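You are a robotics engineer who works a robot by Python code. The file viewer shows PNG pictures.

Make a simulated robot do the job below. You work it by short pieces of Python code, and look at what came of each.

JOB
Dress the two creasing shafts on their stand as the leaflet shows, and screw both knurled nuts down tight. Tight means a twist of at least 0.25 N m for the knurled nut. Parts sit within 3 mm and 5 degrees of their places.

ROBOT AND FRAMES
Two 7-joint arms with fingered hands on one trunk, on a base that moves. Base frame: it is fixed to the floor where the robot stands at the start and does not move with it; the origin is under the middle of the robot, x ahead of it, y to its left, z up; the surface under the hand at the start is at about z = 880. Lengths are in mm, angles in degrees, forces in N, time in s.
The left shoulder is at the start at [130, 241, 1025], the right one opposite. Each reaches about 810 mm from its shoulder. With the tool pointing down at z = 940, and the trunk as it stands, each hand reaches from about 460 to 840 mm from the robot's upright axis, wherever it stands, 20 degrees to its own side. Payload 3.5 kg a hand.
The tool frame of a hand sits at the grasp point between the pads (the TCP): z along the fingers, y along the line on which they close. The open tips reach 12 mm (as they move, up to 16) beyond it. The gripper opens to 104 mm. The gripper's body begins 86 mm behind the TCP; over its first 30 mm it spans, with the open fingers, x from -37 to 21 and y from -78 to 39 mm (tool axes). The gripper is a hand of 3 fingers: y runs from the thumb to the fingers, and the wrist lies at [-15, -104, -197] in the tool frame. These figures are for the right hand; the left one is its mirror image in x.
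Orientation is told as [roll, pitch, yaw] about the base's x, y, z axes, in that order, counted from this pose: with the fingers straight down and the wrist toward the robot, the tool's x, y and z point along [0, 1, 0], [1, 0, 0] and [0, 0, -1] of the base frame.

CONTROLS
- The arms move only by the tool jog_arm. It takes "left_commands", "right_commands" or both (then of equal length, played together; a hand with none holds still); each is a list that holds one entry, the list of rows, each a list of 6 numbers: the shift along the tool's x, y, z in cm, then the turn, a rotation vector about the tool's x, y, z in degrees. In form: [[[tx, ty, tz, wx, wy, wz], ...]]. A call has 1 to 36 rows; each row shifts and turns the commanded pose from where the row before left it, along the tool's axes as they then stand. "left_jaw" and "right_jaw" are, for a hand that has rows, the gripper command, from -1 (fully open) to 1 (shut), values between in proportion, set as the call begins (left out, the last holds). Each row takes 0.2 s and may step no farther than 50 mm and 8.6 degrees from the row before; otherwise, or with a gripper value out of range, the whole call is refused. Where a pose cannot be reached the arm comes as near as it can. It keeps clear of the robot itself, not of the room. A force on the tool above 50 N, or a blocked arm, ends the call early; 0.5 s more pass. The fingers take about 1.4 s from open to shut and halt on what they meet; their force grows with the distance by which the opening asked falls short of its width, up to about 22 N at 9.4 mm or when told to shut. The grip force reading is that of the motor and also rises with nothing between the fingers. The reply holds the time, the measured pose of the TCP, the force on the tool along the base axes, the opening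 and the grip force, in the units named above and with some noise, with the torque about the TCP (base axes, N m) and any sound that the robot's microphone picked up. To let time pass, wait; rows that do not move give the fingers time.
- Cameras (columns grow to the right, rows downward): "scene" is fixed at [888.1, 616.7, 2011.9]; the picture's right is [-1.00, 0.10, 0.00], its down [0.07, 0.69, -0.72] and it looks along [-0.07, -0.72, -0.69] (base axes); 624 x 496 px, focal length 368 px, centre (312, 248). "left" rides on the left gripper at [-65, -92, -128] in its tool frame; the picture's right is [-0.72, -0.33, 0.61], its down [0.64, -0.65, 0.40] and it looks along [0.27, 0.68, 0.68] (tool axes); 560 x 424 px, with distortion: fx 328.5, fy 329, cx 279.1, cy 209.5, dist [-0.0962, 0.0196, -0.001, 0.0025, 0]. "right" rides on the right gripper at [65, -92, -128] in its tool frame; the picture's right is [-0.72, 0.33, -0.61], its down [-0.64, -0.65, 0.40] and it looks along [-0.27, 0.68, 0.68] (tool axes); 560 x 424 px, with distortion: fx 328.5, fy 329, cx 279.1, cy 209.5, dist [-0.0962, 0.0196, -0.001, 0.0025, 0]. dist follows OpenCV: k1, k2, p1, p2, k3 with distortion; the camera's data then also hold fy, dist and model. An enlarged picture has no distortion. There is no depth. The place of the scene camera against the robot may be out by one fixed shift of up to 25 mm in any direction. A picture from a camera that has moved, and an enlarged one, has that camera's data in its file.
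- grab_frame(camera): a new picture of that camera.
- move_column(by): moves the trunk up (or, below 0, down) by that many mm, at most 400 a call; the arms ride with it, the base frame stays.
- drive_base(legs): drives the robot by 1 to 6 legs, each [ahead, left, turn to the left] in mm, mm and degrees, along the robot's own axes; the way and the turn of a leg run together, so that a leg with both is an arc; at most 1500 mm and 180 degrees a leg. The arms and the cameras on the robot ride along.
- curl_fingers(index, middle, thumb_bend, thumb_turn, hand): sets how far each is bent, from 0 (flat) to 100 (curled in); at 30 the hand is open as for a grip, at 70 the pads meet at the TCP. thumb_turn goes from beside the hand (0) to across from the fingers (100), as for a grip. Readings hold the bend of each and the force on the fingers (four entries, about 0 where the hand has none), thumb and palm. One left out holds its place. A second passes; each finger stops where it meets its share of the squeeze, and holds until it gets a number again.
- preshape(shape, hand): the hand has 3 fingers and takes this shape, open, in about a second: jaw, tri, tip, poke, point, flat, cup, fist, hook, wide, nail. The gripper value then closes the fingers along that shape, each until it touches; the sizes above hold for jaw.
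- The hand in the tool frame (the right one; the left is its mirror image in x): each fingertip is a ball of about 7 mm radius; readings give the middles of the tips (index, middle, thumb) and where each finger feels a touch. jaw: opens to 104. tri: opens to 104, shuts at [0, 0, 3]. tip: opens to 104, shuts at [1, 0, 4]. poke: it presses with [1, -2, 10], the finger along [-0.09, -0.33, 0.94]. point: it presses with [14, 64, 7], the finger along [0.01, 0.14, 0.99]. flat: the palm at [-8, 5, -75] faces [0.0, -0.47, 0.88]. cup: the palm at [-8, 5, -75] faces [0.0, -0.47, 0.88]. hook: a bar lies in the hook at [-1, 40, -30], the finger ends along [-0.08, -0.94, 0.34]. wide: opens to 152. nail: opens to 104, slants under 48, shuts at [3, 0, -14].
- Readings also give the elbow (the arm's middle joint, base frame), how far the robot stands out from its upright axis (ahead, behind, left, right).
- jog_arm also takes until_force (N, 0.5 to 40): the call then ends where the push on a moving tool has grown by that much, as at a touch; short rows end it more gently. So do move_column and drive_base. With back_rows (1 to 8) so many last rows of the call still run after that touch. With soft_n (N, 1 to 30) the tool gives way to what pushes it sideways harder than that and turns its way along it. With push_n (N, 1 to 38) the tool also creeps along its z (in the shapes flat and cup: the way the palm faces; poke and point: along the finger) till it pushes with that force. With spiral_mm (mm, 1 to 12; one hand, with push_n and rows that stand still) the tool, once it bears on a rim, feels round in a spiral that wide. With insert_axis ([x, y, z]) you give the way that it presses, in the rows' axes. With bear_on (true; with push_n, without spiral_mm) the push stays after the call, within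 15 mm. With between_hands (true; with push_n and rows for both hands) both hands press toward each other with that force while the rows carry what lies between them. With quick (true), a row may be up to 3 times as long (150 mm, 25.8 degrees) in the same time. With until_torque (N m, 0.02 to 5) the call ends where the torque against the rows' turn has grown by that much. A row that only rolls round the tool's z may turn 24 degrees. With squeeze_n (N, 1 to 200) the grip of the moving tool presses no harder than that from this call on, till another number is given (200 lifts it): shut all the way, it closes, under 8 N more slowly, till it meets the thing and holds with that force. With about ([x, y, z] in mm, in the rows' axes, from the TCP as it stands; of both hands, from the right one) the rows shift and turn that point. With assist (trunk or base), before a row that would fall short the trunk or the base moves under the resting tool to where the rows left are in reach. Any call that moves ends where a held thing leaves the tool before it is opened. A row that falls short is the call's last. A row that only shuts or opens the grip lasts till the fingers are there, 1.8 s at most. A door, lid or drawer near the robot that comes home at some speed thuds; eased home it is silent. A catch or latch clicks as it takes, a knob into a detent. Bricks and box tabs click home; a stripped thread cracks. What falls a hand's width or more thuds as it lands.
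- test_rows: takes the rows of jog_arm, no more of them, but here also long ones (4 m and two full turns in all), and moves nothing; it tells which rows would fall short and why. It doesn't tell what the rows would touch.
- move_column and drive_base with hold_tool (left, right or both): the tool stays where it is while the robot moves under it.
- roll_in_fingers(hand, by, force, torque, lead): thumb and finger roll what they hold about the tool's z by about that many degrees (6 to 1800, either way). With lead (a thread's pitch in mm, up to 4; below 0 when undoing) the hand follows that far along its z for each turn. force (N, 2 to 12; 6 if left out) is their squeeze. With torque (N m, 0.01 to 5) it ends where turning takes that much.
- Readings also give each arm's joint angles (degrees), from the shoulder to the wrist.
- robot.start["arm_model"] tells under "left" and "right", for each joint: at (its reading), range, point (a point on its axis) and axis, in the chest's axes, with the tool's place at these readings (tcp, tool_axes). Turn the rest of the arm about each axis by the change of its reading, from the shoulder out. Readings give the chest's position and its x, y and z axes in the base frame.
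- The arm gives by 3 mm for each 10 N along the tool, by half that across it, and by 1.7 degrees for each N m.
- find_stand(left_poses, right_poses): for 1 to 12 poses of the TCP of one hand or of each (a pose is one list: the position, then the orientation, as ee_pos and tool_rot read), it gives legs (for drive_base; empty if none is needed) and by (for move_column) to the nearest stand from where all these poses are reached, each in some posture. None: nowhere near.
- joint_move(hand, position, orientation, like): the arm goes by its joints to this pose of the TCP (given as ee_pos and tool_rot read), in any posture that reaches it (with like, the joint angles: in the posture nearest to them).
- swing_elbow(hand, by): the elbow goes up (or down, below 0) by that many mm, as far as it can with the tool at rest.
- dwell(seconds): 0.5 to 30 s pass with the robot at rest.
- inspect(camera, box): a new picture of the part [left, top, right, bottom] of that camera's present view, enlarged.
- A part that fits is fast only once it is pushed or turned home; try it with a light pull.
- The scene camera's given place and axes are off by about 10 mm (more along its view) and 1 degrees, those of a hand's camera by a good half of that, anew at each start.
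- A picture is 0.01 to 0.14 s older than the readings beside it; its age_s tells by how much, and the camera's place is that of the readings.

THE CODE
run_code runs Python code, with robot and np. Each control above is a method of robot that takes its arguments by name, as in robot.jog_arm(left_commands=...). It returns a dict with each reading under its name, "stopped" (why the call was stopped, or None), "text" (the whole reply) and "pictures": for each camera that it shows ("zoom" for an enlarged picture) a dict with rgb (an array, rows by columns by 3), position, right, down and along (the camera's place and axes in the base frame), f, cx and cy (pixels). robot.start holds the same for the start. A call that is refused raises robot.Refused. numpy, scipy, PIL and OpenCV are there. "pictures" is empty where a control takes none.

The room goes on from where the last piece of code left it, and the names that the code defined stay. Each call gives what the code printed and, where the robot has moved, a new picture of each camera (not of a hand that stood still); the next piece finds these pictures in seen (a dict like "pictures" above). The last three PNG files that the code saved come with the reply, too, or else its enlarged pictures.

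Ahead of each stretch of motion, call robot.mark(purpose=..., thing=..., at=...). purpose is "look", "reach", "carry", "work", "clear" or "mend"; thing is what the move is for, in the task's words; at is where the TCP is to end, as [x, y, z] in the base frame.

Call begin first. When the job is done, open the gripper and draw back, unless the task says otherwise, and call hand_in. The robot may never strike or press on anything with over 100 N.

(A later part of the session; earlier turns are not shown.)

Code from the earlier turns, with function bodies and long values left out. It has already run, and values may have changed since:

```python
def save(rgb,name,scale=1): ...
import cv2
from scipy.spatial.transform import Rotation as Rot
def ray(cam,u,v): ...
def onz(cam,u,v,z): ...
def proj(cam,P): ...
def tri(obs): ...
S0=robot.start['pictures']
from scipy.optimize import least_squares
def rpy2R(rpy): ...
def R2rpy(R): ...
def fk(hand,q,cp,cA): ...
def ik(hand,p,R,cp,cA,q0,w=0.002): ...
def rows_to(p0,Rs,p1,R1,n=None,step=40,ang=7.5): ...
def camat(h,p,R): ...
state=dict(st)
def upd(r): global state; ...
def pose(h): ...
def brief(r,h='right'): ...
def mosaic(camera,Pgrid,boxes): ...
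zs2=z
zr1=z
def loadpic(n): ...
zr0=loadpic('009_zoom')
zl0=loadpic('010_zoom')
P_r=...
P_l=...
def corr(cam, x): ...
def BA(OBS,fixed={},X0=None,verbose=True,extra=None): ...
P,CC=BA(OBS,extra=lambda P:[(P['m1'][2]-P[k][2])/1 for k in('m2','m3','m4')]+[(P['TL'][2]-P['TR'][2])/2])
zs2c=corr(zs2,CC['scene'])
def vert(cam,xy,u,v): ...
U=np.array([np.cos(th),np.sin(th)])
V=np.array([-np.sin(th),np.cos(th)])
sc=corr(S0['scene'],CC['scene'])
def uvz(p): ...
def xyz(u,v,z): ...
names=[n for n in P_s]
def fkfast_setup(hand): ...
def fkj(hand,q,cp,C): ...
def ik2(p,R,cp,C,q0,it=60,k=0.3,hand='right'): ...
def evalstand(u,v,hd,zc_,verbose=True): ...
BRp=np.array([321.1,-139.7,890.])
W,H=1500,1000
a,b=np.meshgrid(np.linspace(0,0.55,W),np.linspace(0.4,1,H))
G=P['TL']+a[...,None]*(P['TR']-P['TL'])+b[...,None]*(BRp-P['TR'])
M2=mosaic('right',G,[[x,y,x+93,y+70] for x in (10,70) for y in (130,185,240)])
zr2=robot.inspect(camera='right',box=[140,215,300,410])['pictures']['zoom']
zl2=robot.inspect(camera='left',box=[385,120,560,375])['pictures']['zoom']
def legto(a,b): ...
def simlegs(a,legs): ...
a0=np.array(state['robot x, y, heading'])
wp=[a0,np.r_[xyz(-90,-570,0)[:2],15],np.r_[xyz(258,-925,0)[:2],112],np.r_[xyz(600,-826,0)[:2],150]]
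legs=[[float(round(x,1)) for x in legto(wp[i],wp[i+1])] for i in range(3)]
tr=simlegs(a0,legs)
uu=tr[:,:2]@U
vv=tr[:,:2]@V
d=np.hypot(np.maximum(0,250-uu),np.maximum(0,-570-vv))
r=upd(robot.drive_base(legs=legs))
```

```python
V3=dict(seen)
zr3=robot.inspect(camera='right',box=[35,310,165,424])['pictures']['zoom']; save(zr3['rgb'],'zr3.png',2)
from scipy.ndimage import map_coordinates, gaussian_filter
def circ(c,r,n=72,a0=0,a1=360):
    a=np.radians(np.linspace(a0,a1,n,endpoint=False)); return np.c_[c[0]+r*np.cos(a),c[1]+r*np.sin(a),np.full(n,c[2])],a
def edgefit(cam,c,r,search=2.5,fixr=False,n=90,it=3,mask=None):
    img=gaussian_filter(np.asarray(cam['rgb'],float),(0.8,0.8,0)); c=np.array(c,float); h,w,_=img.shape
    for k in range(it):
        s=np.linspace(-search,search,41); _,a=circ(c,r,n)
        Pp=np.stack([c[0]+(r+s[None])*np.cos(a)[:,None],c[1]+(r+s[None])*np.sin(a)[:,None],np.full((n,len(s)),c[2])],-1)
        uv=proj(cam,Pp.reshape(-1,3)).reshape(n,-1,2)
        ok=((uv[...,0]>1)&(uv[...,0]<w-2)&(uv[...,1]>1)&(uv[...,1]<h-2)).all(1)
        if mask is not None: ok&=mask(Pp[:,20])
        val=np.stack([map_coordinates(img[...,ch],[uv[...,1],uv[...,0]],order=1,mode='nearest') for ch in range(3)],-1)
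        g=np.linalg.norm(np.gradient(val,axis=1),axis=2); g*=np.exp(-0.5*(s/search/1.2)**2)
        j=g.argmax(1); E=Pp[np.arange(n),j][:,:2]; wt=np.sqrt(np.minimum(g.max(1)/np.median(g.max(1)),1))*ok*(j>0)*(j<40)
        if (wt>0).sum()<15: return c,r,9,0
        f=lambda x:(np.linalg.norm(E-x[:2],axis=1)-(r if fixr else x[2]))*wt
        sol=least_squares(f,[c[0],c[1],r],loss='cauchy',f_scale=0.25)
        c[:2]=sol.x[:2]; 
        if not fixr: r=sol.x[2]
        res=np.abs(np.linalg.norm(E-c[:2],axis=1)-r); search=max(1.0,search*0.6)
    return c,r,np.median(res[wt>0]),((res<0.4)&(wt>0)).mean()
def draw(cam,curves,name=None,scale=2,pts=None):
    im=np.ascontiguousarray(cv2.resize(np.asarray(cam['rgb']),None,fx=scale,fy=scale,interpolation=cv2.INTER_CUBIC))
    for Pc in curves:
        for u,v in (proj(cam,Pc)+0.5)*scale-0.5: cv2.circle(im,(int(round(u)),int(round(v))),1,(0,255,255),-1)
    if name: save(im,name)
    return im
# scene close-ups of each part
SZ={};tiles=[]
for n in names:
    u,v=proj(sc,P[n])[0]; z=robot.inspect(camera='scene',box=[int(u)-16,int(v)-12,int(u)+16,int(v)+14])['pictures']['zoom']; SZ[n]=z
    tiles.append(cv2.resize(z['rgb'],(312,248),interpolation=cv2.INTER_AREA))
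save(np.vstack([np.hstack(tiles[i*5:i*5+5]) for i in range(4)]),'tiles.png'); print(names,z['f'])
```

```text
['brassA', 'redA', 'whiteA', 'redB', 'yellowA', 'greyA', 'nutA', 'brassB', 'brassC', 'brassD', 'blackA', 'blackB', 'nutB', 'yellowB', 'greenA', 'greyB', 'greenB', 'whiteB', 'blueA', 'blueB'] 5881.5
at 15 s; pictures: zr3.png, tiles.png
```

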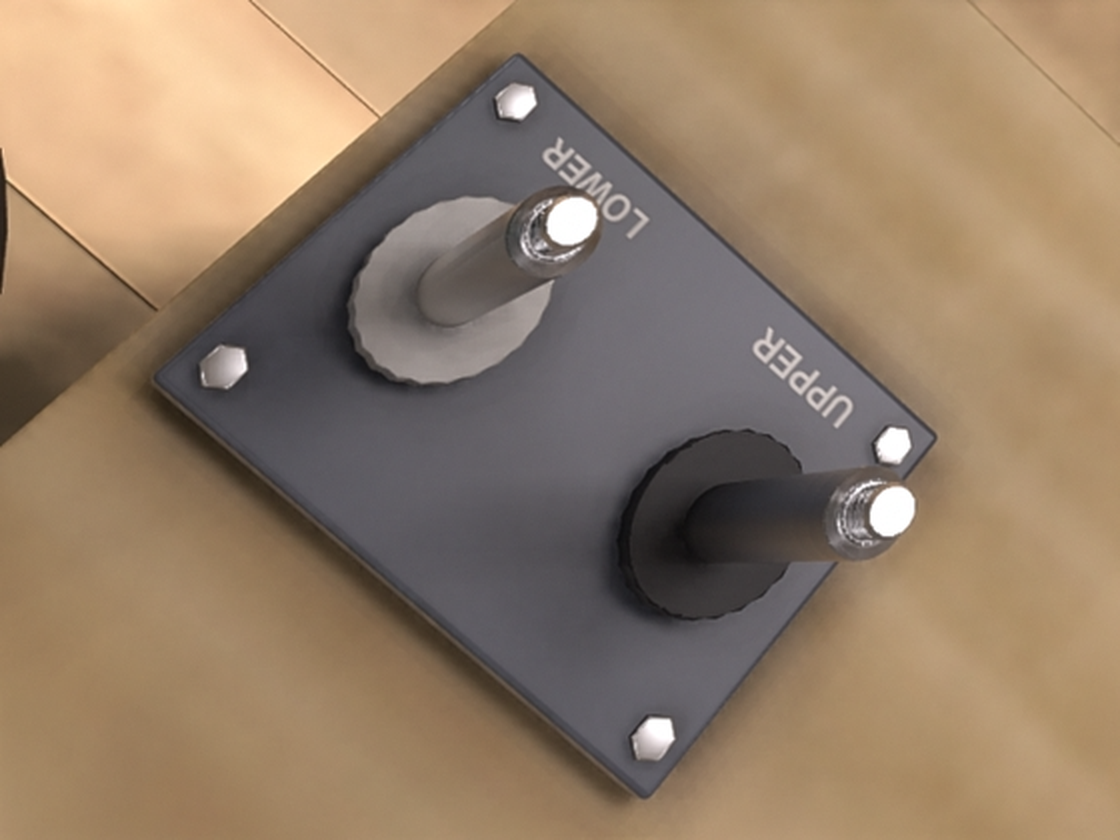

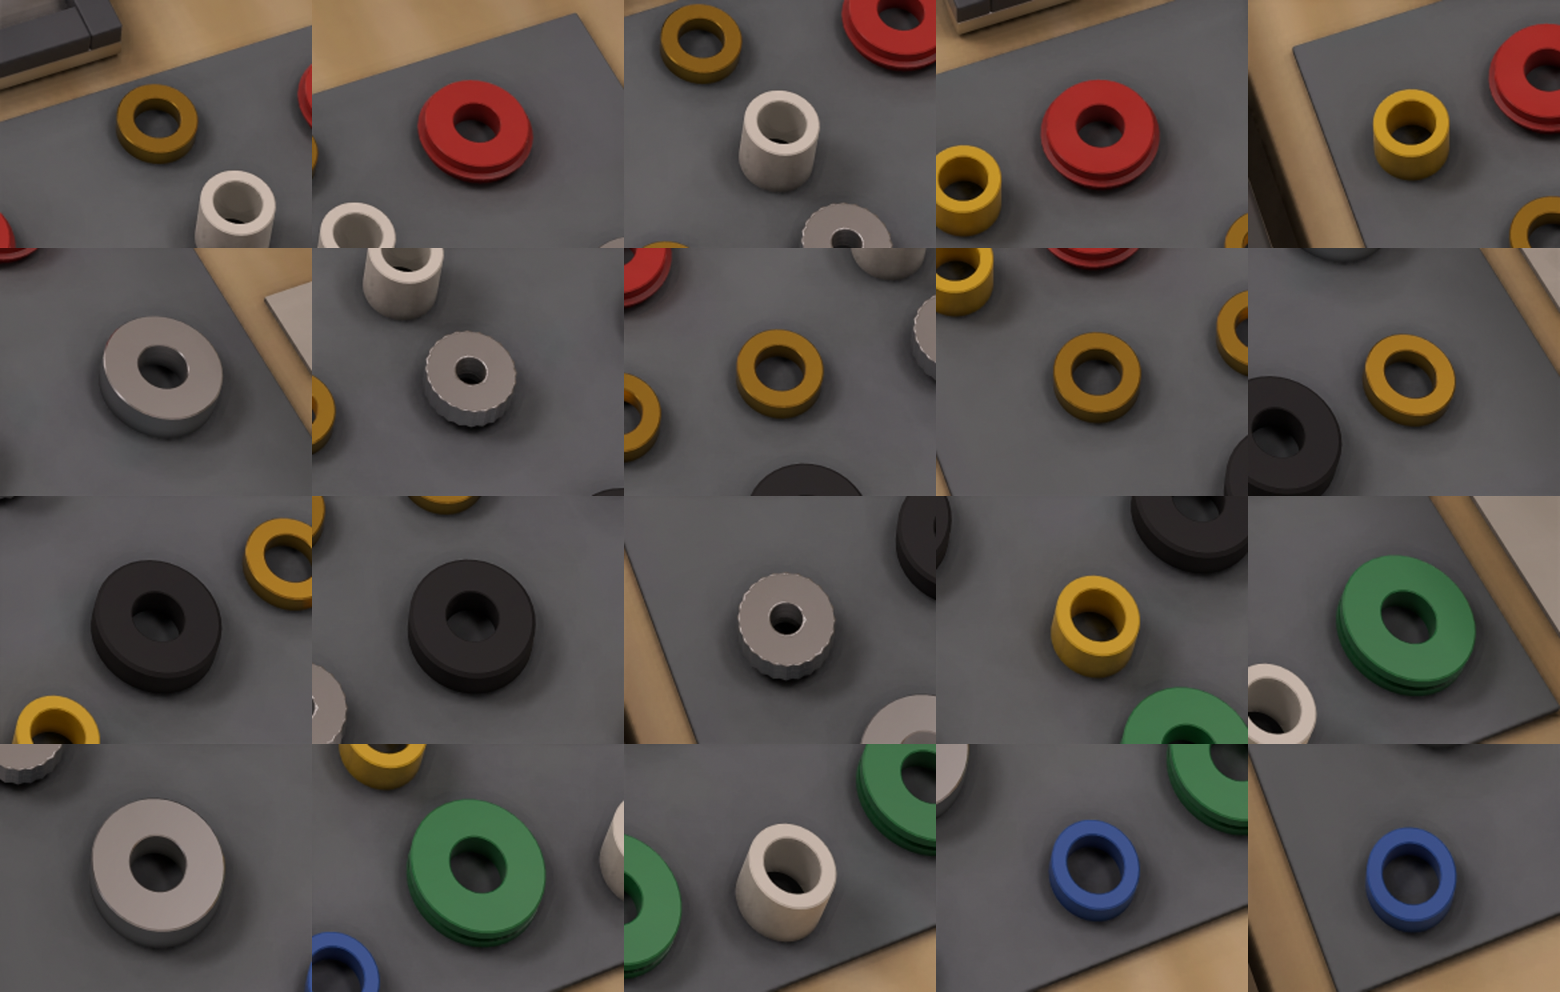

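```python
kind=lambda n:n[:-1]
RO=dict(brass=17,red=23,white=16,yellow=16,grey=25,nut=18,black=25,green=25,blue=16)
FIT={};tiles=[]
for n in names:
    cam=corr(SZ[n],CC['scene']); ri=6 if kind(n)=='nut' else 10.5
    c,r1,e1,f1=edgefit(cam,P[n],ri,search=2.5)
    c2,r2,e2,f2=edgefit(cam,c,RO[kind(n)],search=2.5)
    # height from near-side lower edge
    o=cam['position']; az=np.degrees(np.arctan2(o[1]-c[1],o[0]-c[0])); img=gaussian_filter(np.asarray(cam['rgb'],float),(1,1,0))
    hs=np.arange(2,40,0.25); prof=[]
    for h_ in hs:
        uv=proj(cam,circ(c-[0,0,h_],r2+0.2,20,az-35,az+35)[0]); prof.append([map_coordinates(img[...,k],[uv[:,1],uv[:,0]],order=1).mean() for k in range(3)])
    g=np.linalg.norm(np.gradient(np.array(prof),axis=0),axis=1); g[hs<4]=0
    FIT[n]=(c,r1,c2,r2)
    print('%8s'%n,c,'ri %.2f (%.2f) ro %.2f (%.2f) dc %.2f h %.1f'%(r1,f1,r2,f2,np.linalg.norm(c-c2),hs[g.argmax()]))
    tiles.append(cv2.resize(draw(cam,[circ(c,r1,24)[0],circ(c2,r2,36)[0]],scale=1),(312,248),interpolation=cv2.INTER_AREA))
save(np.vstack([np.hstack(tiles[i*5:i*5+5]) for i in range(4)]),'tiles.png')
```

```text
brassA [ 705.1 -136.8  899.8] ri 10.38 (1.00) ro 17.68 (0.93) dc 0.06 h 8.8
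    redA [ 615.8 -140.8  903.6] ri 10.34 (1.00) ro 22.76 (0.93) dc 0.07 h 9.5
  whiteA [681.7 -78.8 919.9] ri 10.35 (0.98) ro 15.82 (0.99) dc 0.10 h 30.0
    redB [800.2 -82.1 903.7] ri 10.36 (1.00) ro 22.73 (0.89) dc 0.09 h 10.2
 yellowA [860.4 -57.3 911.6] ri 10.33 (1.00) ro 15.77 (0.98) dc 0.11 h 18.5
   greyA [563.8 -52.8 904.6] ri 10.43 (0.99) ro 24.64 (0.93) dc 0.21 h 16.8
    nutA [662.7 -28.1 906.7] ri 6.30 (1.00) ro 18.37 (1.00) dc 0.15 h 11.8
  brassB [737.8 -21.3 900.2] ri 10.46 (0.98) ro 17.58 (0.93) dc 0.12 h 9.0
  brassC [806.8  -7.1 900.9] ri 10.44 (1.00) ro 17.54 (0.91) dc 0.08 h 8.8
  brassD [555.   29.5 900.3] ri 10.48 (1.00) ro 17.56 (0.87) dc 0.10 h 9.0
  blackA [615.5  52.7 906.5] ri 10.49 (0.94) ro 24.70 (0.96) dc 0.49 h 13.2
  blackB [737.9  48.4 905.9] ri 10.53 (0.94) ro 24.71 (0.93) dc 0.63 h 13.5
    nutB [810.2  79.5 907.2] ri 6.31 (1.00) ro 18.35 (1.00) dc 0.09 h 11.5
 yellowB [665.6  98.3 909.9] ri 10.35 (0.98) ro 15.81 (0.99) dc 0.12 h 18.2
  greenA [512.2 116.5 905.4] ri 10.40 (0.97) ro 24.54 (0.97) dc 0.14 h 4.8
   greyB [765.1 137.3 906.2] ri 10.44 (1.00) ro 24.45 (0.84) dc 0.14 h 12.5
  greenB [641.6 150.3 903.9] ri 10.52 (1.00) ro 24.19 (0.90) dc 0.17 h 5.8
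  whiteB [577.1 150.6 918.3] ri 10.32 (1.00) ro 15.82 (0.93) dc 0.07 h 27.8
   blueA [701.6 184.3 901.4] ri 10.45 (1.00) ro 15.61 (0.96) dc 0.17 h 11.0
   blueB [785.3 208.4 902.7] ri 10.41 (0.97) ro 15.60 (0.99) dc 0.13 h 11.0
at 15 s; pictures: tiles.png
```

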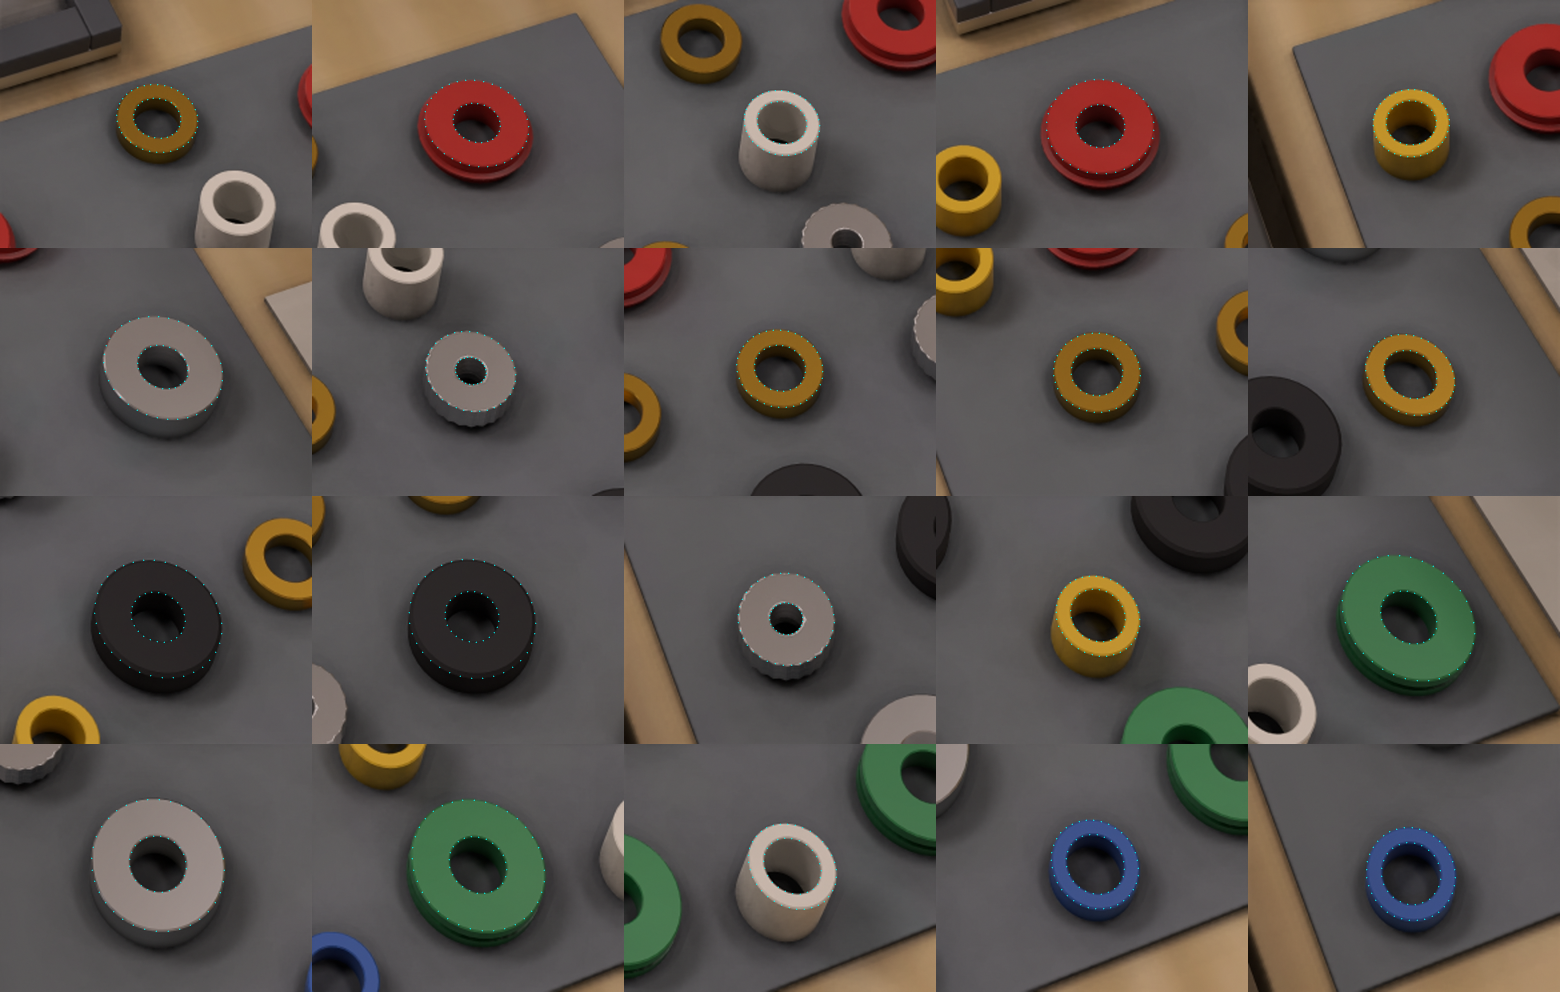

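```python
RO=dict(brass=17.6,red=22.75,white=15.8,yellow=15.8,grey=24.6,nut=18.35,black=24.7,green=24.4,blue=15.6)
OB=[]  # (cid, view id, cam, name, uv, sigma_px)
def addfit(cid,vid,cam,ns,ok_thr=0.75,search=2.5,quiet=False):
    cc=vcam(cid,vid,cam); out=[]
    for n in ns:
        uv=proj(cc,P[n])[0]; h,w,_=cam['rgb'].shape
        if not(10<uv[0]<w-10 and 10<uv[1]<h-10): continue
        ri=6.3 if kind(n)=='nut' else 10.4
        c,r1,e1,f1=edgefit(cc,P[n],ri,search=search,fixr=True)
        c2,r2,e2,f2=edgefit(cc,c,RO[kind(n)],search=1.5,fixr=True)
        pxmm=cam['f']/((c-cc['position'])@cc['along'])
        good=f1>ok_thr and (f2<0.6 or np.linalg.norm(c-c2)<0.9)
        if good:
            cm=(c+c2)/2 if f2>0.7 else c
            OB.append((cid,vid,cam,n,proj(cc,cm)[0],max(0.25,0.15*pxmm)))
        out.append('%s%s(%.2f,%.2f,%.1f,%.1f)'%(n,'' if good else '!',f1,f2,*(c-P[n])[:2]))
    if not quiet: print(vid,' '.join(out))
NU={};DR=np.zeros(3)
def vcam(cid,vid,cam,CC_=None,nu=None,dr=None):
    CC_=CC if CC_ is None else CC_; dr=DR if dr is None else dr
    c=corr(cam,CC_[cid]); nu=NU.get(vid) if nu is None else nu
    if nu is not None: c=corr(c,nu)
    if vid.startswith('pre'):
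        Rz=Rot.from_euler('z',dr[2],degrees=True).as_matrix(); o=np.array([650,-100,0.])
        c['position']=Rz@(c['position']-o)+o+[dr[0],dr[1],0]
        for k in('right','down','along'): c[k]=Rz@c[k]
    return c
for n in names: P[n]=FIT[n][0]
for n in names: addfit('scene','scene',SZ[n],[n],quiet=True)
addfit('right','pre_r0',zr0,P_r.keys()); addfit('left','pre_l0',zl0,P_l.keys()); addfit('right','pre_r1',zr1,['greenB','blueA','yellowB','blackB','nutB'])
addfit('right','pre_r2',zr2,['whiteB','greenB','blueA','blueB','greyB','yellowB','nutB','blackA','blackB','nutA','brassB','brassC','whiteA','redA'])
addfit('left','pre_l2',zl2,list(P_l.keys()))
h2=lambda u,v:((u+0.5)/2-0.5,(v+0.5)/2-0.5)
for n,a,b in [('lower',(605,126),(572,219)),('upper',(782,359),(892,509)),('bolt1',(597,871),(654,738)),('bolt2',(866,791),(893,444)),('bolt3',(613,436),(516,101)),('bolt4',(360,505),(224,367))]:
    OB.append(('scene','scene',zs2,n,h2(*a),0.8)); OB.append(('right','r3',zr3,n,h2(*b),0.8))
    P[n]=tri([(zs2c,*h2(*a)),(corr(zr3,CC['right']),*h2(*b))])[0]; print(n,P[n])
OB.append(('right','pre_r0',S0['right'],'bolt1',(165,366),1.0))
for n,uvs in dict(m1=((62,128),(302,161),(397,24))).items(): pass
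from scipy.sparse import lil_matrix
def BA2(verbose=True,extra=None):
    global CC,NU,DR
    ns=sorted({o[3] for o in OB}); vs=sorted({o[1] for o in OB if o[0]!='scene'}); ci={'scene':0,'right':1,'left':2}
    x0=np.r_[CC['scene'],CC['right'],CC['left'],DR,np.ravel([NU.get(v,np.zeros(6)) for v in vs]),np.ravel([P[n] for n in ns])]
    o1=21+6*len(vs); groups={}
    for i,o in enumerate(OB): groups.setdefault(id(o[2]),[]).append(i)
    UV=np.array([o[4] for o in OB],float); SG=np.array([o[5] for o in OB]); PI=np.array([ns.index(o[3]) for o in OB])
    def unpack(x): return {k:x[6*i:6*i+6] for k,i in ci.items()},x[18:21],dict(zip(vs,x[21:o1].reshape(-1,6))),x[o1:].reshape(-1,3)
    def f(x):
        cc,dr,nu,PP=unpack(x); res=np.zeros((len(OB),2))
        for g in groups.values():
            o=OB[g[0]]; c=vcam(o[0],o[1],o[2],cc,nu.get(o[1],np.zeros(6)),dr); res[g]=(proj(c,PP[PI[g]])-UV[g])/SG[g,None]
        ex=[x[:3]/18,x[3:6]/0.8,x[6:9]/4,x[9:12]/0.5,x[12:15]/4,x[15:18]/0.5,dr/[5,5,0.3],(x[21:o1].reshape(-1,6)/[.4,.4,.4,.08,.08,.08]).ravel()]
        D=dict(zip(ns,PP)); t=[]
        for n in ns:
            if n in names and n[-1]!='A' and n[:-1]+'A' in D: t.append((D[n][2]-D[n[:-1]+'A'][2])/0.1)
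            if n.startswith('bolt') and n!='bolt1': t.append((D[n][2]-D['bolt1'][2])/0.2)
        t.append((D['upper'][2]-D['lower'][2])/0.1)
        if extra: t+=list(extra(D))
        return np.concatenate([res.ravel()]+ex+[np.array(t)])
    s=least_squares(f,x0,loss='soft_l1',x_scale='jac',max_nfev=30)
    CC,DR,NU,PP=unpack(s.x); P.update(dict(zip(ns,PP)))
    cov=np.linalg.pinv(s.jac.T@s.jac); sd=np.sqrt(np.diag(cov))
    if verbose:
        r=f(s.x)[:2*len(OB)].reshape(-1,2); print('rms',np.sqrt((r**2).mean()).round(2),[(o[1],o[3],rr) for o,rr in zip(OB,r) if np.abs(rr).max()>3])
        with np.printoptions(precision=2): print(CC,'DR',DR,'sd right',sd[6:12]); print({k:v for k,v in list(NU.items())[-4:]})
        SD=dict(zip(ns,sd[o1:].reshape(-1,3)))
        print('; '.join('%s %s'%(n,P[n]) for n in ns)); print('sd',SD['upper'],SD['brassA'])
BA2()
```

```text
pre_r0 blueB(0.92,0.97,0.1,-1.6) greyB(0.89,0.93,0.1,-1.8) nutB(0.86,0.90,0.5,-1.2) yellowB(0.98,0.98,-0.2,-1.8) blackB(1.00,0.96,-0.1,-1.5) brassC(0.94,0.98,-0.1,-2.1) yellowA(0.90,1.00,-0.1,-2.0) brassB(0.96,1.00,-0.0,-1.6) redB(1.00,0.94,0.9,-1.1) blackA(0.94,0.77,-1.0,-2.7) nutA(0.94,0.98,0.1,-1.3) whiteA(0.98,0.99,0.1,-1.3) brassA(1.00,1.00,0.4,-1.0) greyA(0.97,1.00,0.5,-0.7) redA(0.99,0.91,0.2,-0.8)
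pre_l0 yellowA(0.98,1.00,0.5,-1.2) redB(0.97,0.94,1.6,-1.0) brassC(0.98,0.99,0.6,-1.1) brassB(0.99,1.00,1.1,-0.9) whiteA(0.97,1.00,1.0,-0.9) nutB(0.93,0.97,1.2,-0.7) blackB(0.99,0.90,0.8,-0.6) nutA(0.99,1.00,1.3,-0.4) greyB(0.92,1.00,1.2,-0.4) blueB(0.92,0.98,0.7,-0.4) blueA(0.96,1.00,1.2,0.0) yellowB(0.93,1.00,0.9,-0.5) blackA(1.00,0.80,0.2,-0.4) greenB(1.00,1.00,0.9,-0.2) whiteB(1.00,0.99,1.6,0.2) greenA(1.00,0.99,-0.4,-0.5) brassD(1.00,0.72,0.3,-0.3)
pre_r1 greenB(1.00,0.93,0.4,-0.6) blueA(1.00,0.98,1.7,0.2) yellowB(1.00,1.00,0.3,-1.1) blackB!(1.00,0.96,0.4,-1.4) nutB(0.97,0.93,1.5,-1.5)
pre_r2 whiteB!(0.69,0.61,0.2,0.4) greenB(0.88,0.94,1.6,3.7) blueA!(0.74,0.69,-0.3,0.5) blueB!(0.74,0.80,-0.4,0.5) greyB(0.92,0.90,2.1,2.9) yellowB!(0.61,0.77,-0.2,-0.9) nutB!(0.72,0.84,1.5,3.4) blackA(0.97,0.89,0.4,2.7) blackB(0.92,0.88,2.0,3.1) nutA(0.84,0.93,1.5,3.0) brassB(0.97,0.99,1.7,2.7) brassC(0.92,0.97,1.7,2.2) whiteA(0.99,1.00,1.4,2.4) redA(1.00,0.92,1.2,2.8)
pre_l2 yellowA(0.89,1.00,1.0,0.8) redB(0.91,0.98,1.7,1.4) brassC(0.97,1.00,1.1,1.0) brassB(0.98,1.00,1.2,1.1) whiteA(1.00,1.00,1.4,0.8) nutB(0.94,0.98,1.7,1.7) blackB(1.00,0.86,0.9,1.5) nutA(0.94,0.98,1.3,1.3) greyB(0.94,0.99,0.9,1.2) blueB(0.97,1.00,0.9,1.5) blueA(0.93,0.99,0.9,1.7) yellowB(0.92,0.99,0.9,1.2) blackA(0.99,0.78,0.1,1.2) greenB(0.99,1.00,0.7,1.6) whiteB(0.97,0.99,1.3,1.9) greenA(1.00,1.00,-0.7,0.8) brassD(1.00,1.00,0.3,1.1)
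lower [ 532.7 -400.  1069.9]
upper [ 507.5 -303.5 1070.4]
bolt1 [ 542.5 -267.   902.6]
bolt2 [ 457.5 -289.7  902.5]
bolt3 [ 496.7 -438.1  902.4]
bolt4 [ 581.6 -415.4  902.6]
rms 0.28 []
{'scene': array([-19.42,  -7.81,  22.56,  -0.36,  -0.6 ,  -0.28]), 'right': array([ 2.76, -2.32, -2.56,  0.16, -0.67,  0.08]), 'left': array([ 0.57,  2.04,  6.79, -0.11,  0.24,  0.08])} DR [-0.36  0.51 -0.03] sd right [2.63 2.05 3.05 0.2  0.16 0.23]
{'pre_r0': array([ 0.13, -0.07, -0.11, -0.01,  0.03,  0.03]), 'pre_r1': array([-0.04, -0.08,  0.15,  0.1 , -0.05, -0.02]), 'pre_r2': array([-0.04,  0.11, -0.09, -0.07, -0.01,  0.  ]), 'r3': array([-0.02,  0.02,  0.03,  0.01,  0.02, -0.  ])}
blackA [615.8  52.9 900.3]; blackB [739.6  48.6 900.3]; blueA [703.2 185.9 896.7]; blueB [787.7 209.6 896.7]; bolt1 [ 544.4 -265.2  901. ]; bolt2 [ 459.1 -287.8  901. ]; bolt3 [ 498.5 -436.5  901. ]; bolt4 [ 583.6 -414.   901. ]; brassA [ 706.6 -137.8  894.6]; brassB [739.6 -21.9 894.6]; brassC [809.3  -8.1 894.6]; brassD [554.8  29.7 894.6]; greenA [511.2 117.  898.8]; greenB [642.5 151.5 898.8]; greyA [564.3 -52.3 900.4]; greyB [767.3 137.9 900.4]; lower [ 534.  -399.3 1069.6]; nutA [663.9 -28.1 901.8]; nutB [812.9  79.6 901.8]; redA [ 616.5 -141.4  898.7]; redB [802.7 -82.9 898.6]; upper [ 508.6 -302.6 1069.6]; whiteA [683.  -79.5 914.9]; whiteB [577.8 152.5 914.9]; yellowA [863.4 -59.2 904.9]; yellowB [666.7  99.  904.8]
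sd [1.7 1.6 4.6] [1.8 2.4 4.5]
at 15 s; pictures: none, as the robot has not moved
```

```python
def Ryaw(y): return rpy2R([0,0,y])
def path_rows(p0,Rs,wps,vmax=44,amax=7.6,acc=16,blend=40,vend=None):
    pts=[np.array(p0,float)]+[np.array(w[0],float) for w in wps]; Rl=[Rs]
    for w in wps: Rl.append(Rl[-1] if w[1] is None else (Ryaw(w[1]) if np.isscalar(w[1]) else w[1]))
    rv=[np.zeros(3)]
    for i in range(1,len(Rl)): rv.append(Rot.from_matrix(Rs.T@Rl[i]).as_rotvec())
    k=vmax/np.radians(amax); X=[np.r_[p,r_*k] for p,r_ in zip(pts,rv)]
    dense=[X[0]]
    for i in range(1,len(X)-1):
        a,b=X[i-1]-X[i],X[i+1]-X[i]; la,lb=np.linalg.norm(a[:3])+1e-6,np.linalg.norm(b[:3])+1e-6
        bl=wps[i-1][2] if len(wps[i-1])>2 else blend
        A=X[i]+a*min(0.5,bl/la); B=X[i]+b*min(0.5,bl/lb)
        for t in np.linspace(0,1,16): dense.append((1-t)**2*A+2*t*(1-t)*X[i]+t*t*B)
    dense.append(X[-1]); dense=np.array(dense); d=np.diff(dense,axis=0)
    s=np.r_[0,np.cumsum(np.maximum(np.linalg.norm(d[:,:3],axis=1),np.linalg.norm(d[:,3:],axis=1))+1e-9)]; L=s[-1]
    n=1
    while True:
        v=np.array([min(vmax,acc*(i+1),(acc if vend is None else vend)*(n-i)) for i in range(n)],float)
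        if v.sum()>=L: break
        n+=1
    ss=np.cumsum(v)*L/v.sum(); Y=np.stack([np.interp(ss,s,dense[:,j]) for j in range(6)],1)
    rows=[];p=pts[0];R=Rs;poses=[]
    for y in Y:
        Rn=Rs@Rot.from_rotvec(y[3:]/k).as_matrix()
        rows.append([float(x) for x in np.r_[R.T@(y[:3]-p)/10,np.degrees(Rot.from_matrix(R.T@Rn).as_rotvec())]]); p=y[:3];R=Rn;poses.append((p,R))
    return rows,poses
jawfor=lambda w:float(np.clip(1-w/52,-1,1))
def go(wps,width=None,test=True,pk={},pre=0,post=0,**kw):
    p0,Rs=pose('right'); rows,poses=path_rows(p0,Rs,wps,**pk); rows=[[0.]*6]*pre+rows+[[0.]*6]*post
    if test:
        t=robot.test_rows(right_commands=[rows])['text']
        if 'every row' not in t: print('NOT MOVED',t); raise RuntimeError('out of reach')
    if width is not None: kw['right_jaw']=jawfor(width)
    r=upd(robot.jog_arm(right_commands=[rows],**kw)); brief(r)
    return r
def arm(r=None):
    r=state if r is None else r
    print('q',r['right_joint angles'],'elbow',r['right_elbow'],'tips',r['right_fingertips'],'ff',r['right_finger forces'],'chest',r['chest position'])
tgt=np.r_[P['brassA'][:2],985]
robot.mark(purpose='reach',thing='brass spacer',at=[float(x) for x in np.r_[P['brassA'][:2],897]])
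r=go([(tgt+[0,0,130],172,90),(tgt,170)],width=62); arm()
```

```text
t 18.5 stopped None | pos [705.3, -136.8, 984.1] rot [0.2, -0.3, 170.0] F [0.2, 0.7, -0.1] T [0.01, 0.0, 0.02] w 62.1 grip 0.0
q [87.5, 110.5, -99.5, 135.1, 74.4, -39.0, 8.8] elbow [1079.8, -188.9, 1256.7] tips [[6.4, 38.2, 3.9], [-10.9, 38.2, 4.0], [0.0, -39.2, 2.2]] ff [0.1, 0.0, 0.1, 0.0, 0.0, 0.1] chest [762.3, -621.2, 1249.0]
at 19 s; pictures: scene, right
```

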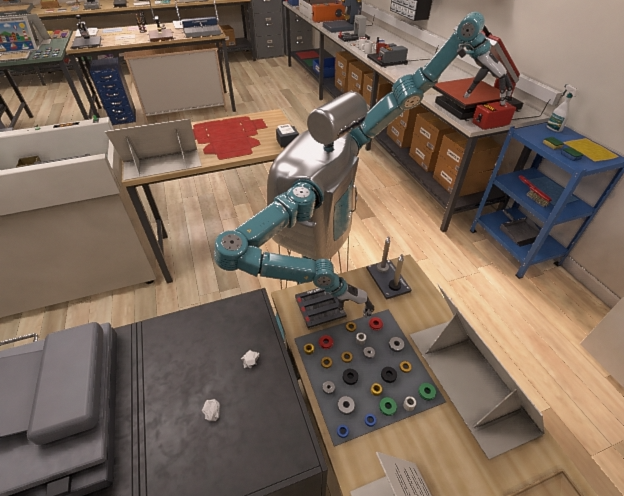

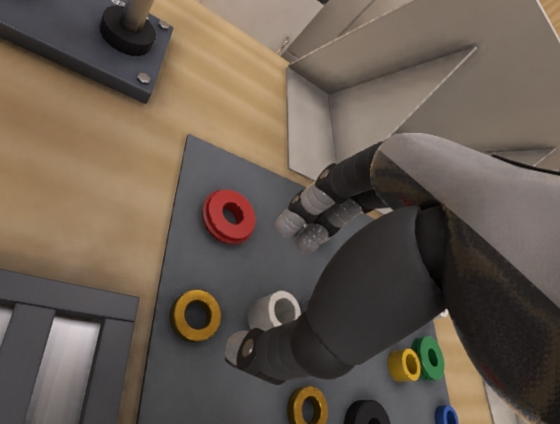

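```python
def zoomat(Pt,half_mm,camera='right'):
    base=vcam(camera,'x',seen[camera] if camera!='scene' else S0['scene']) if False else None
    c=corr(camat('right',*pose('right')),CC['right']) if camera=='right' else corr(S0['scene'],CC['scene'])
    u,v=proj(c,Pt)[0]; hp=max(12,half_mm*c['f']/((Pt-c['position'])@c['along']))
    Wd,Hd=(560,424) if camera=='right' else (624,496)
    b=[max(0,int(u-hp*1.3)),max(0,int(v-hp)),min(Wd,int(u+hp*1.3)),min(Hd,int(v+hp))]
    if b[2]-b[0]<12 or b[3]-b[1]<12: return None
    return robot.inspect(camera=camera,box=b)['pictures']['zoom']
# camera data of pictures taken at one rest pose differ by reading noise: average them
def sameview(zs_):
    p=np.mean([z['position'] for z in zs_],0); ax={k:np.mean([z[k] for z in zs_],0) for k in('right','down','along')}
    print('spread',np.std([z['position'] for z in zs_],0)*100/100,np.degrees(np.std([z['along'] for z in zs_],0))*10)
    for z in zs_: z['position']=p; z.update(ax)
ns=['brassA','redA','whiteA','brassB','yellowB','greenB']
Z4={n:zoomat(P[n],35) for n in ns}; zb=robot.inspect(camera='right',box=[90,0,200,110])['pictures']['zoom']
sameview(list(Z4.values())+[zb])
tiles=[]
for n in ns:
    addfit('right','r4',Z4[n],[n],search=3.5,ok_thr=0.65)
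    tiles.append(draw(vcam('right','r4',Z4[n]),[circ(P[n],10.4,24)[0]],scale=1))
save(np.vstack([np.hstack(tiles[:3]),np.hstack(tiles[3:])]),'tiles.png')
draw(vcam('right','r4',zb),[np.array([P['bolt1'],P['bolt2']])],'b.png',2)
```

```text
spread [0. 0. 0.] [0. 0. 0.]
r4 brassA(0.97,0.88,1.7,0.4)
r4 redA(0.98,0.81,1.6,0.4)
r4 whiteA(0.80,0.82,1.7,0.5)
r4 brassB(0.82,0.56,1.6,1.1)
r4 yellowB(1.00,0.64,1.3,1.6)
r4 greenB(1.00,0.89,1.1,2.0)
at 19 s; pictures: tiles.png, b.png
```

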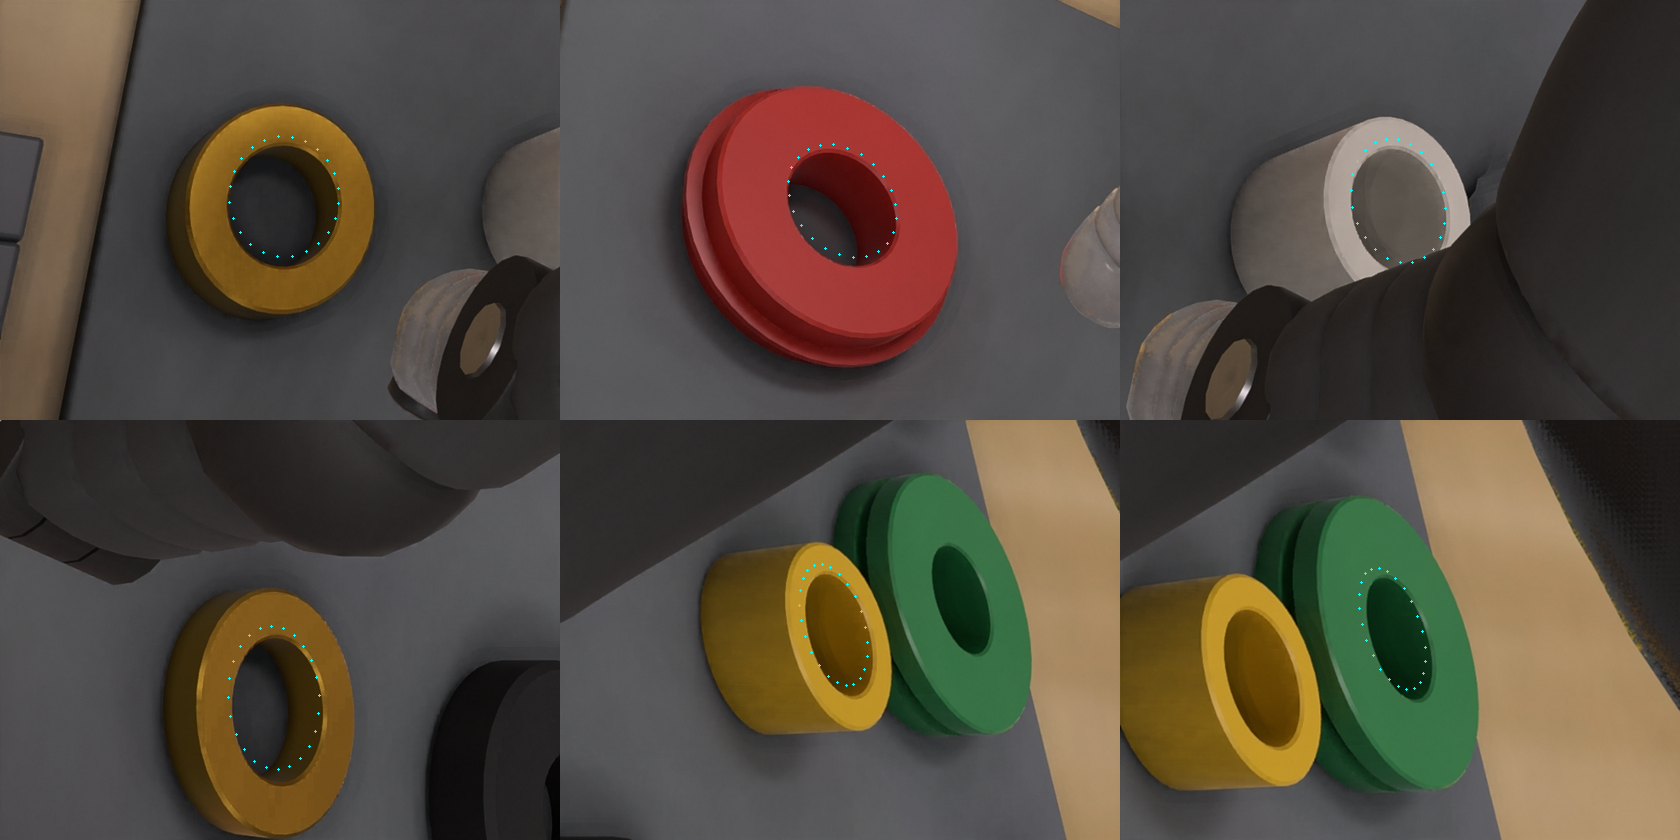

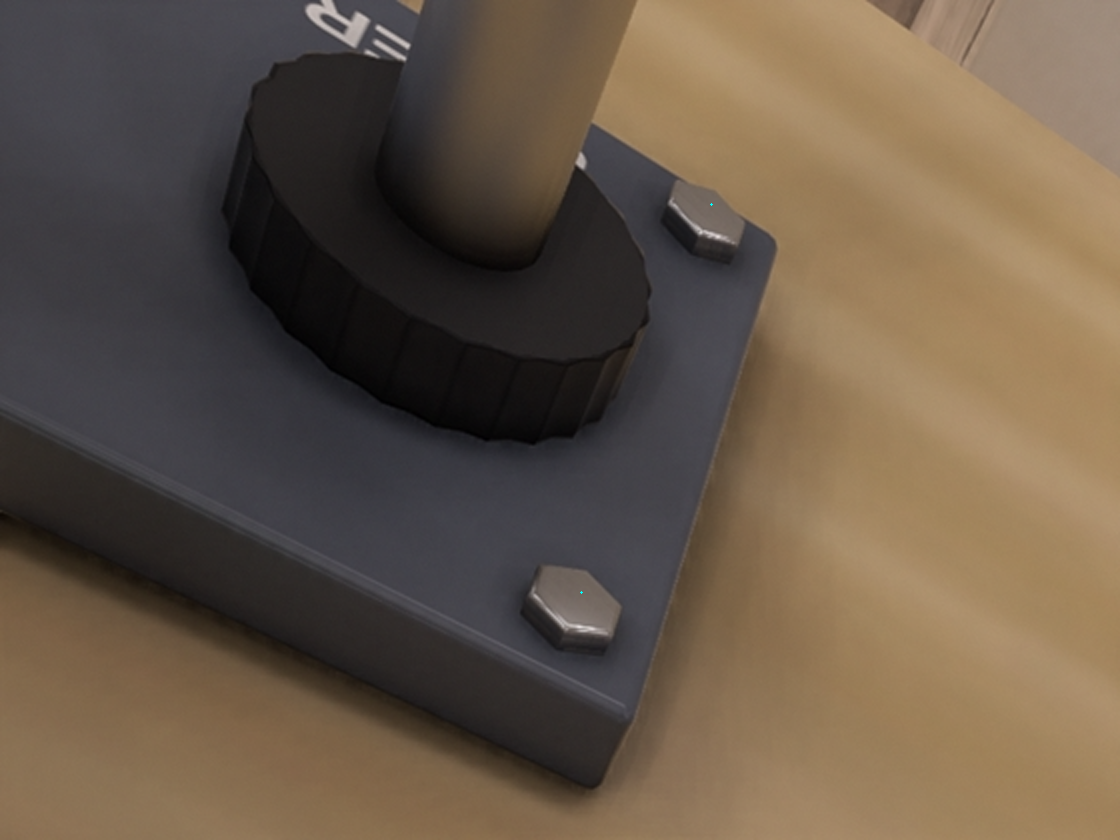

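```python
OB.append(('right','r4',zb,'bolt1',h2(576,597),1.0)); OB.append(('right','r4',zb,'bolt2',h2(708,208),1.0))
BA2()
zf=robot.inspect(camera='right',box=[200,170,380,400])['pictures']['zoom']
p,R=pose('right'); ft=p+np.array(state['right_fingertips'])@R.T
cv_=vcam('right','r4',zf)
def ball(c,cam,r=7):
    d=c-cam['position']; d/=np.linalg.norm(d); a=np.cross(d,[0,0,1]); a/=np.linalg.norm(a); b=np.cross(d,a); t=np.linspace(0,6.283,40)[:,None]
    return c+r*(a*np.cos(t)+b*np.sin(t))
draw(cv_,[ball(c,cv_) for c in ft],'f.png',2);
```

```text
rms 0.3 []
{'scene': array([-22.98,  -7.13,  22.56,  -0.33,  -0.51,  -0.23]), 'right': array([ 2.31, -2.25, -2.4 ,  0.1 , -0.66,  0.19]), 'left': array([ 0.18,  2.05,  7.14, -0.06,  0.27,  0.17])} DR [ 1.65  0.22 -0.03] sd right [2.48 1.8  2.78 0.14 0.12 0.15]
{'pre_r1': array([-0.  , -0.11,  0.14,  0.15, -0.02, -0.02]), 'pre_r2': array([ 0.02,  0.08, -0.09, -0.04,  0.03, -0.01]), 'r3': array([-0.08,  0.12, -0.05, -0.04, -0.01, -0.03]), 'r4': array([-0.09, -0.08,  0.16,  0.01, -0.05,  0.05])}
blackA [617.9  52.9 899.9]; blackB [741.8  48.4 899.9]; blueA [705.6 185.8 896.4]; blueB [790.2 209.4 896.4]; bolt1 [ 545.9 -265.3  900.9]; bolt2 [ 460.6 -287.7  900.9]; bolt3 [ 499.7 -436.5  900.9]; bolt4 [ 584.8 -414.1  900.9]; brassA [ 708.4 -138.   894.3]; brassB [741.6 -22.1 894.3]; brassC [811.3  -8.5 894.2]; brassD [556.9  29.8 894.2]; greenA [513.4 117.2 898.5]; greenB [644.8 151.5 898.5]; greyA [566.2 -52.3 900. ]; greyB [769.6 137.6 900. ]; lower [ 535.1 -399.3 1069.3]; nutA [665.9 -28.2 901.5]; nutB [815.1  79.3 901.5]; redA [ 618.3 -141.5  898.3]; redB [804.6 -83.3 898.3]; upper [ 509.9 -302.6 1069.3]; whiteA [684.9 -79.7 914.4]; whiteB [580.1 152.6 914.4]; yellowA [865.3 -59.6 904.5]; yellowB [669.   98.9 904.4]
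sd [1.5 1.5 3.9] [1.3 1.2 3.9]
at 19 s; pictures: f.png
```

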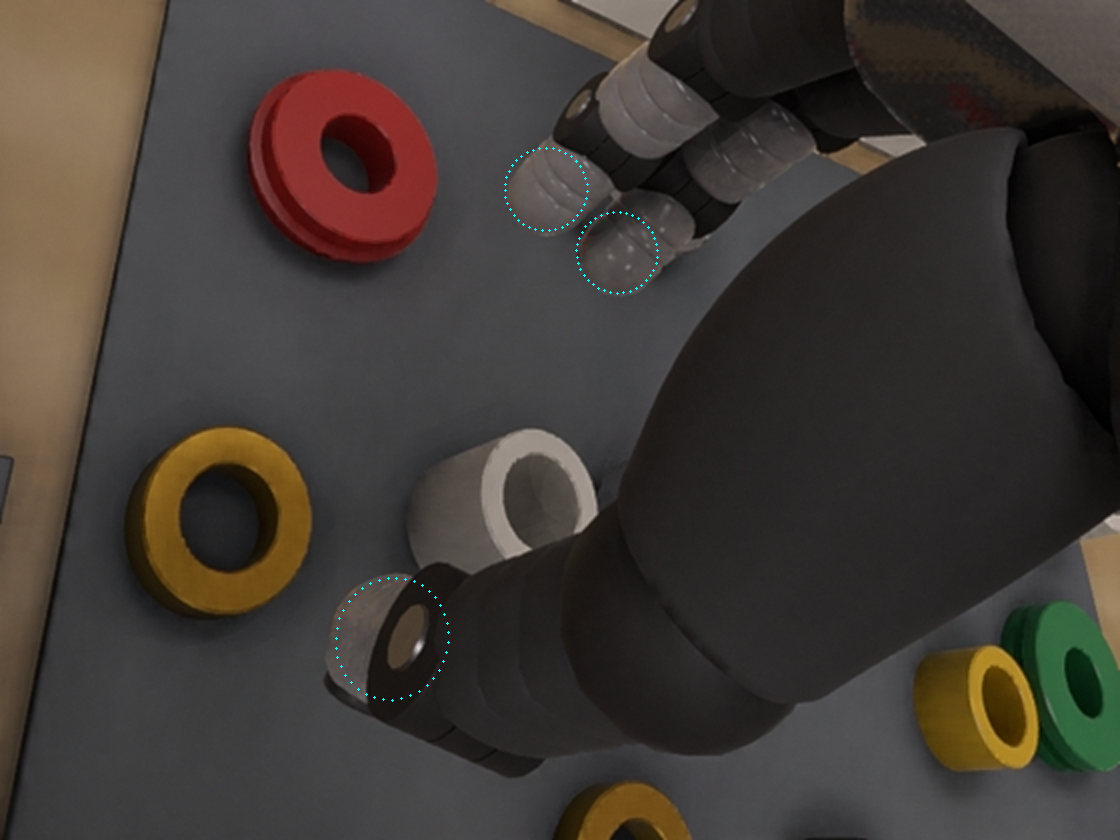

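```python
OFF=np.array([-2.0,0.7,0])
R=Ryaw(170); g=np.r_[P['brassA'][:2],0]-R@OFF
r=go([(g+[0,0,903],170)],width=56,pk=dict(acc=12,vend=8)); arm()
p,Rm=pose('right')
rows,_=path_rows(p,Rm,[(g+[0,0,889],170)],vmax=1.2,acc=1.2)
r=upd(robot.jog_arm(right_commands=[rows],until_force=2.0)); print(r['text'])
```

```text
t 20.0 stopped None | pos [711.1, -140.7, 903.1] rot [-0.4, 0.2, 170.2] F [0.5, 0.0, -0.4] T [0.01, -0.02, -0.01] w 55.1 grip 0.1
q [85.5, 103.8, -115.8, 129.4, 52.3, -26.3, 22.2] elbow [1056.8, -167.0, 1241.6] tips [[6.3, 34.5, 4.0], [-10.8, 35.5, 3.4], [0.3, -36.9, 3.0]] ff [0.1, 0.0, 0.0, 0.1, 0.0, 0.0] chest [762.1, -620.8, 1250.2]
time_s: 22.2
left_ee_pos: [227.2, -582.4, 1504.6]
left_tool_rot: [0.0, 0.2, 150.1]
left_ft_force: [0.2, -0.5, 0.0]
left_wrist_torque: [-0.02, 0.02, 0.02]
left_width: 103.3
left_finger_force: 0.0
left_shape: jaw
left_bend: [30.0, 30.0, 30.0, 97.0]
left_finger forces: [0.1, 0.0, 0.0, 0.0, 0.1, 0.1]
left_fingertips: [[-5.9, 57.8, 3.4], [11.0, 59.9, 3.7], [0.0, -59.9, 1.7]]
left_joint angles: [139.8, 9.2, -48.8, 23.3, 52.5, -112.5, 9.1]
left_elbow: [436.6, -743.4, 1469.8]
right_ee_pos: [707.3, -138.4, 895.7]
right_tool_rot: [-0.4, 0.2, 170.1]
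right_ft_force: [0.4, 0.4, 1.1]
right_wrist_torque: [0.01, 0.05, 0.0]
right_width: 55.1
right_finger_force: 0.1
right_shape: jaw
right_bend: [49.0, 49.0, 50.0, 100.0]
right_finger forces: [0.8, 0.1, 0.0, 0.1, 0.0, 0.0]
right_fingertips: [[6.3, 34.5, 4.0], [-10.8, 35.5, 3.4], [0.3, -36.9, 3.0]]
right_touch: [[10.5, 37.1, 11.0], -, -]
right_joint angles: [85.7, 102.2, -117.4, 128.3, 49.4, -25.3, 25.0]
right_elbow: [1050.6, -162.9, 1237.3]
right joints allow a turn about the tool's z of: [130.0, 0.0]
trunk travel left (down, up): [-344.0, 410.0]
robot x, y, heading: [792.7, -634.1, 150.1]
stands out: [593.0, 240.0, 336.0, 607.0]
chest position: [762.2, -620.7, 1250.2]
chest axes: [[-0.8637, 0.495, -0.0948], [-0.4972, -0.8676, 0.0], [-0.0823, 0.0471, 0.9955]]
stopped in row 9 (right hand): the force on the tool changed by as much as was asked; the commanded pose now lies on the row's line, as far along as the tool got
at 22 s; pictures: scene, right
```

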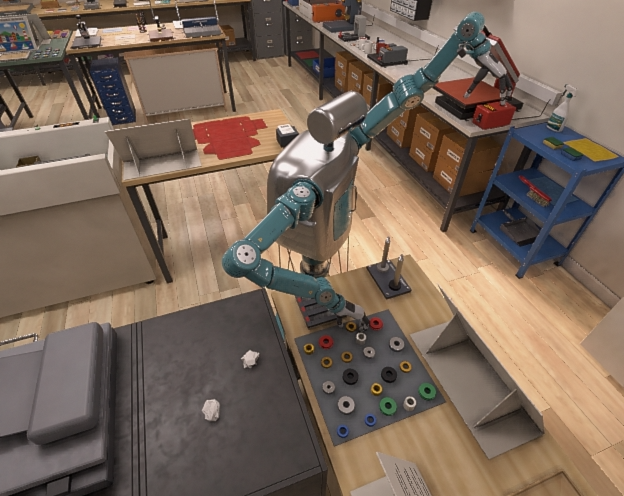

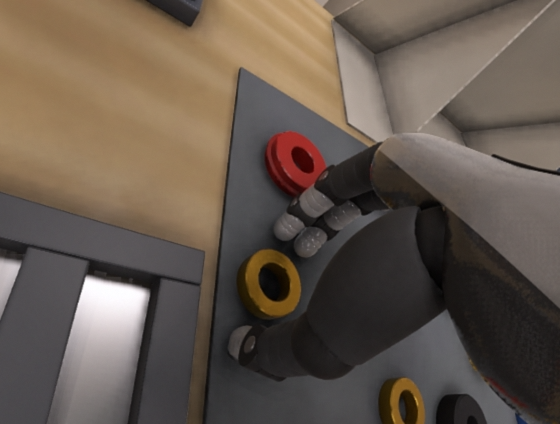

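```python
MAT=884.7
r=upd(robot.jog_arm(right_commands=[[[0,0,-0.07,0,0,0],[0]*6,[0]*6,[0]*6,[0]*6]],right_jaw=1.0,squeeze_n=10)); brief(r); arm(); print(r.get('right_touch'))
z=robot.inspect(camera='right',box=[210,200,350,370])['pictures']['zoom']
```

```text
t 24.6 stopped None | pos [707.7, -138.7, 896.2] rot [0.2, 0.3, 170.3] F [-0.3, 0.0, 0.6] T [-0.01, -0.01, 0.0] w 28.3 grip 6.3
q [85.2, 102.4, -116.9, 128.1, 51.0, -24.9, 23.8] elbow [1047.3, -162.1, 1243.2] tips [[5.6, 19.9, 4.0], [-10.8, 20.7, 3.6], [0.5, -24.4, 3.2]] ff [4.6, 2.0, 0.0, 0.0, 6.5, 0.0] chest [762.1, -620.6, 1250.2]
[[2.9, 16.6, 3.8], [-8.0, 15.1, 3.5], [0.0, -19.1, 3.6]]
at 25 s; pictures: scene, right, 109_zoom.png
```

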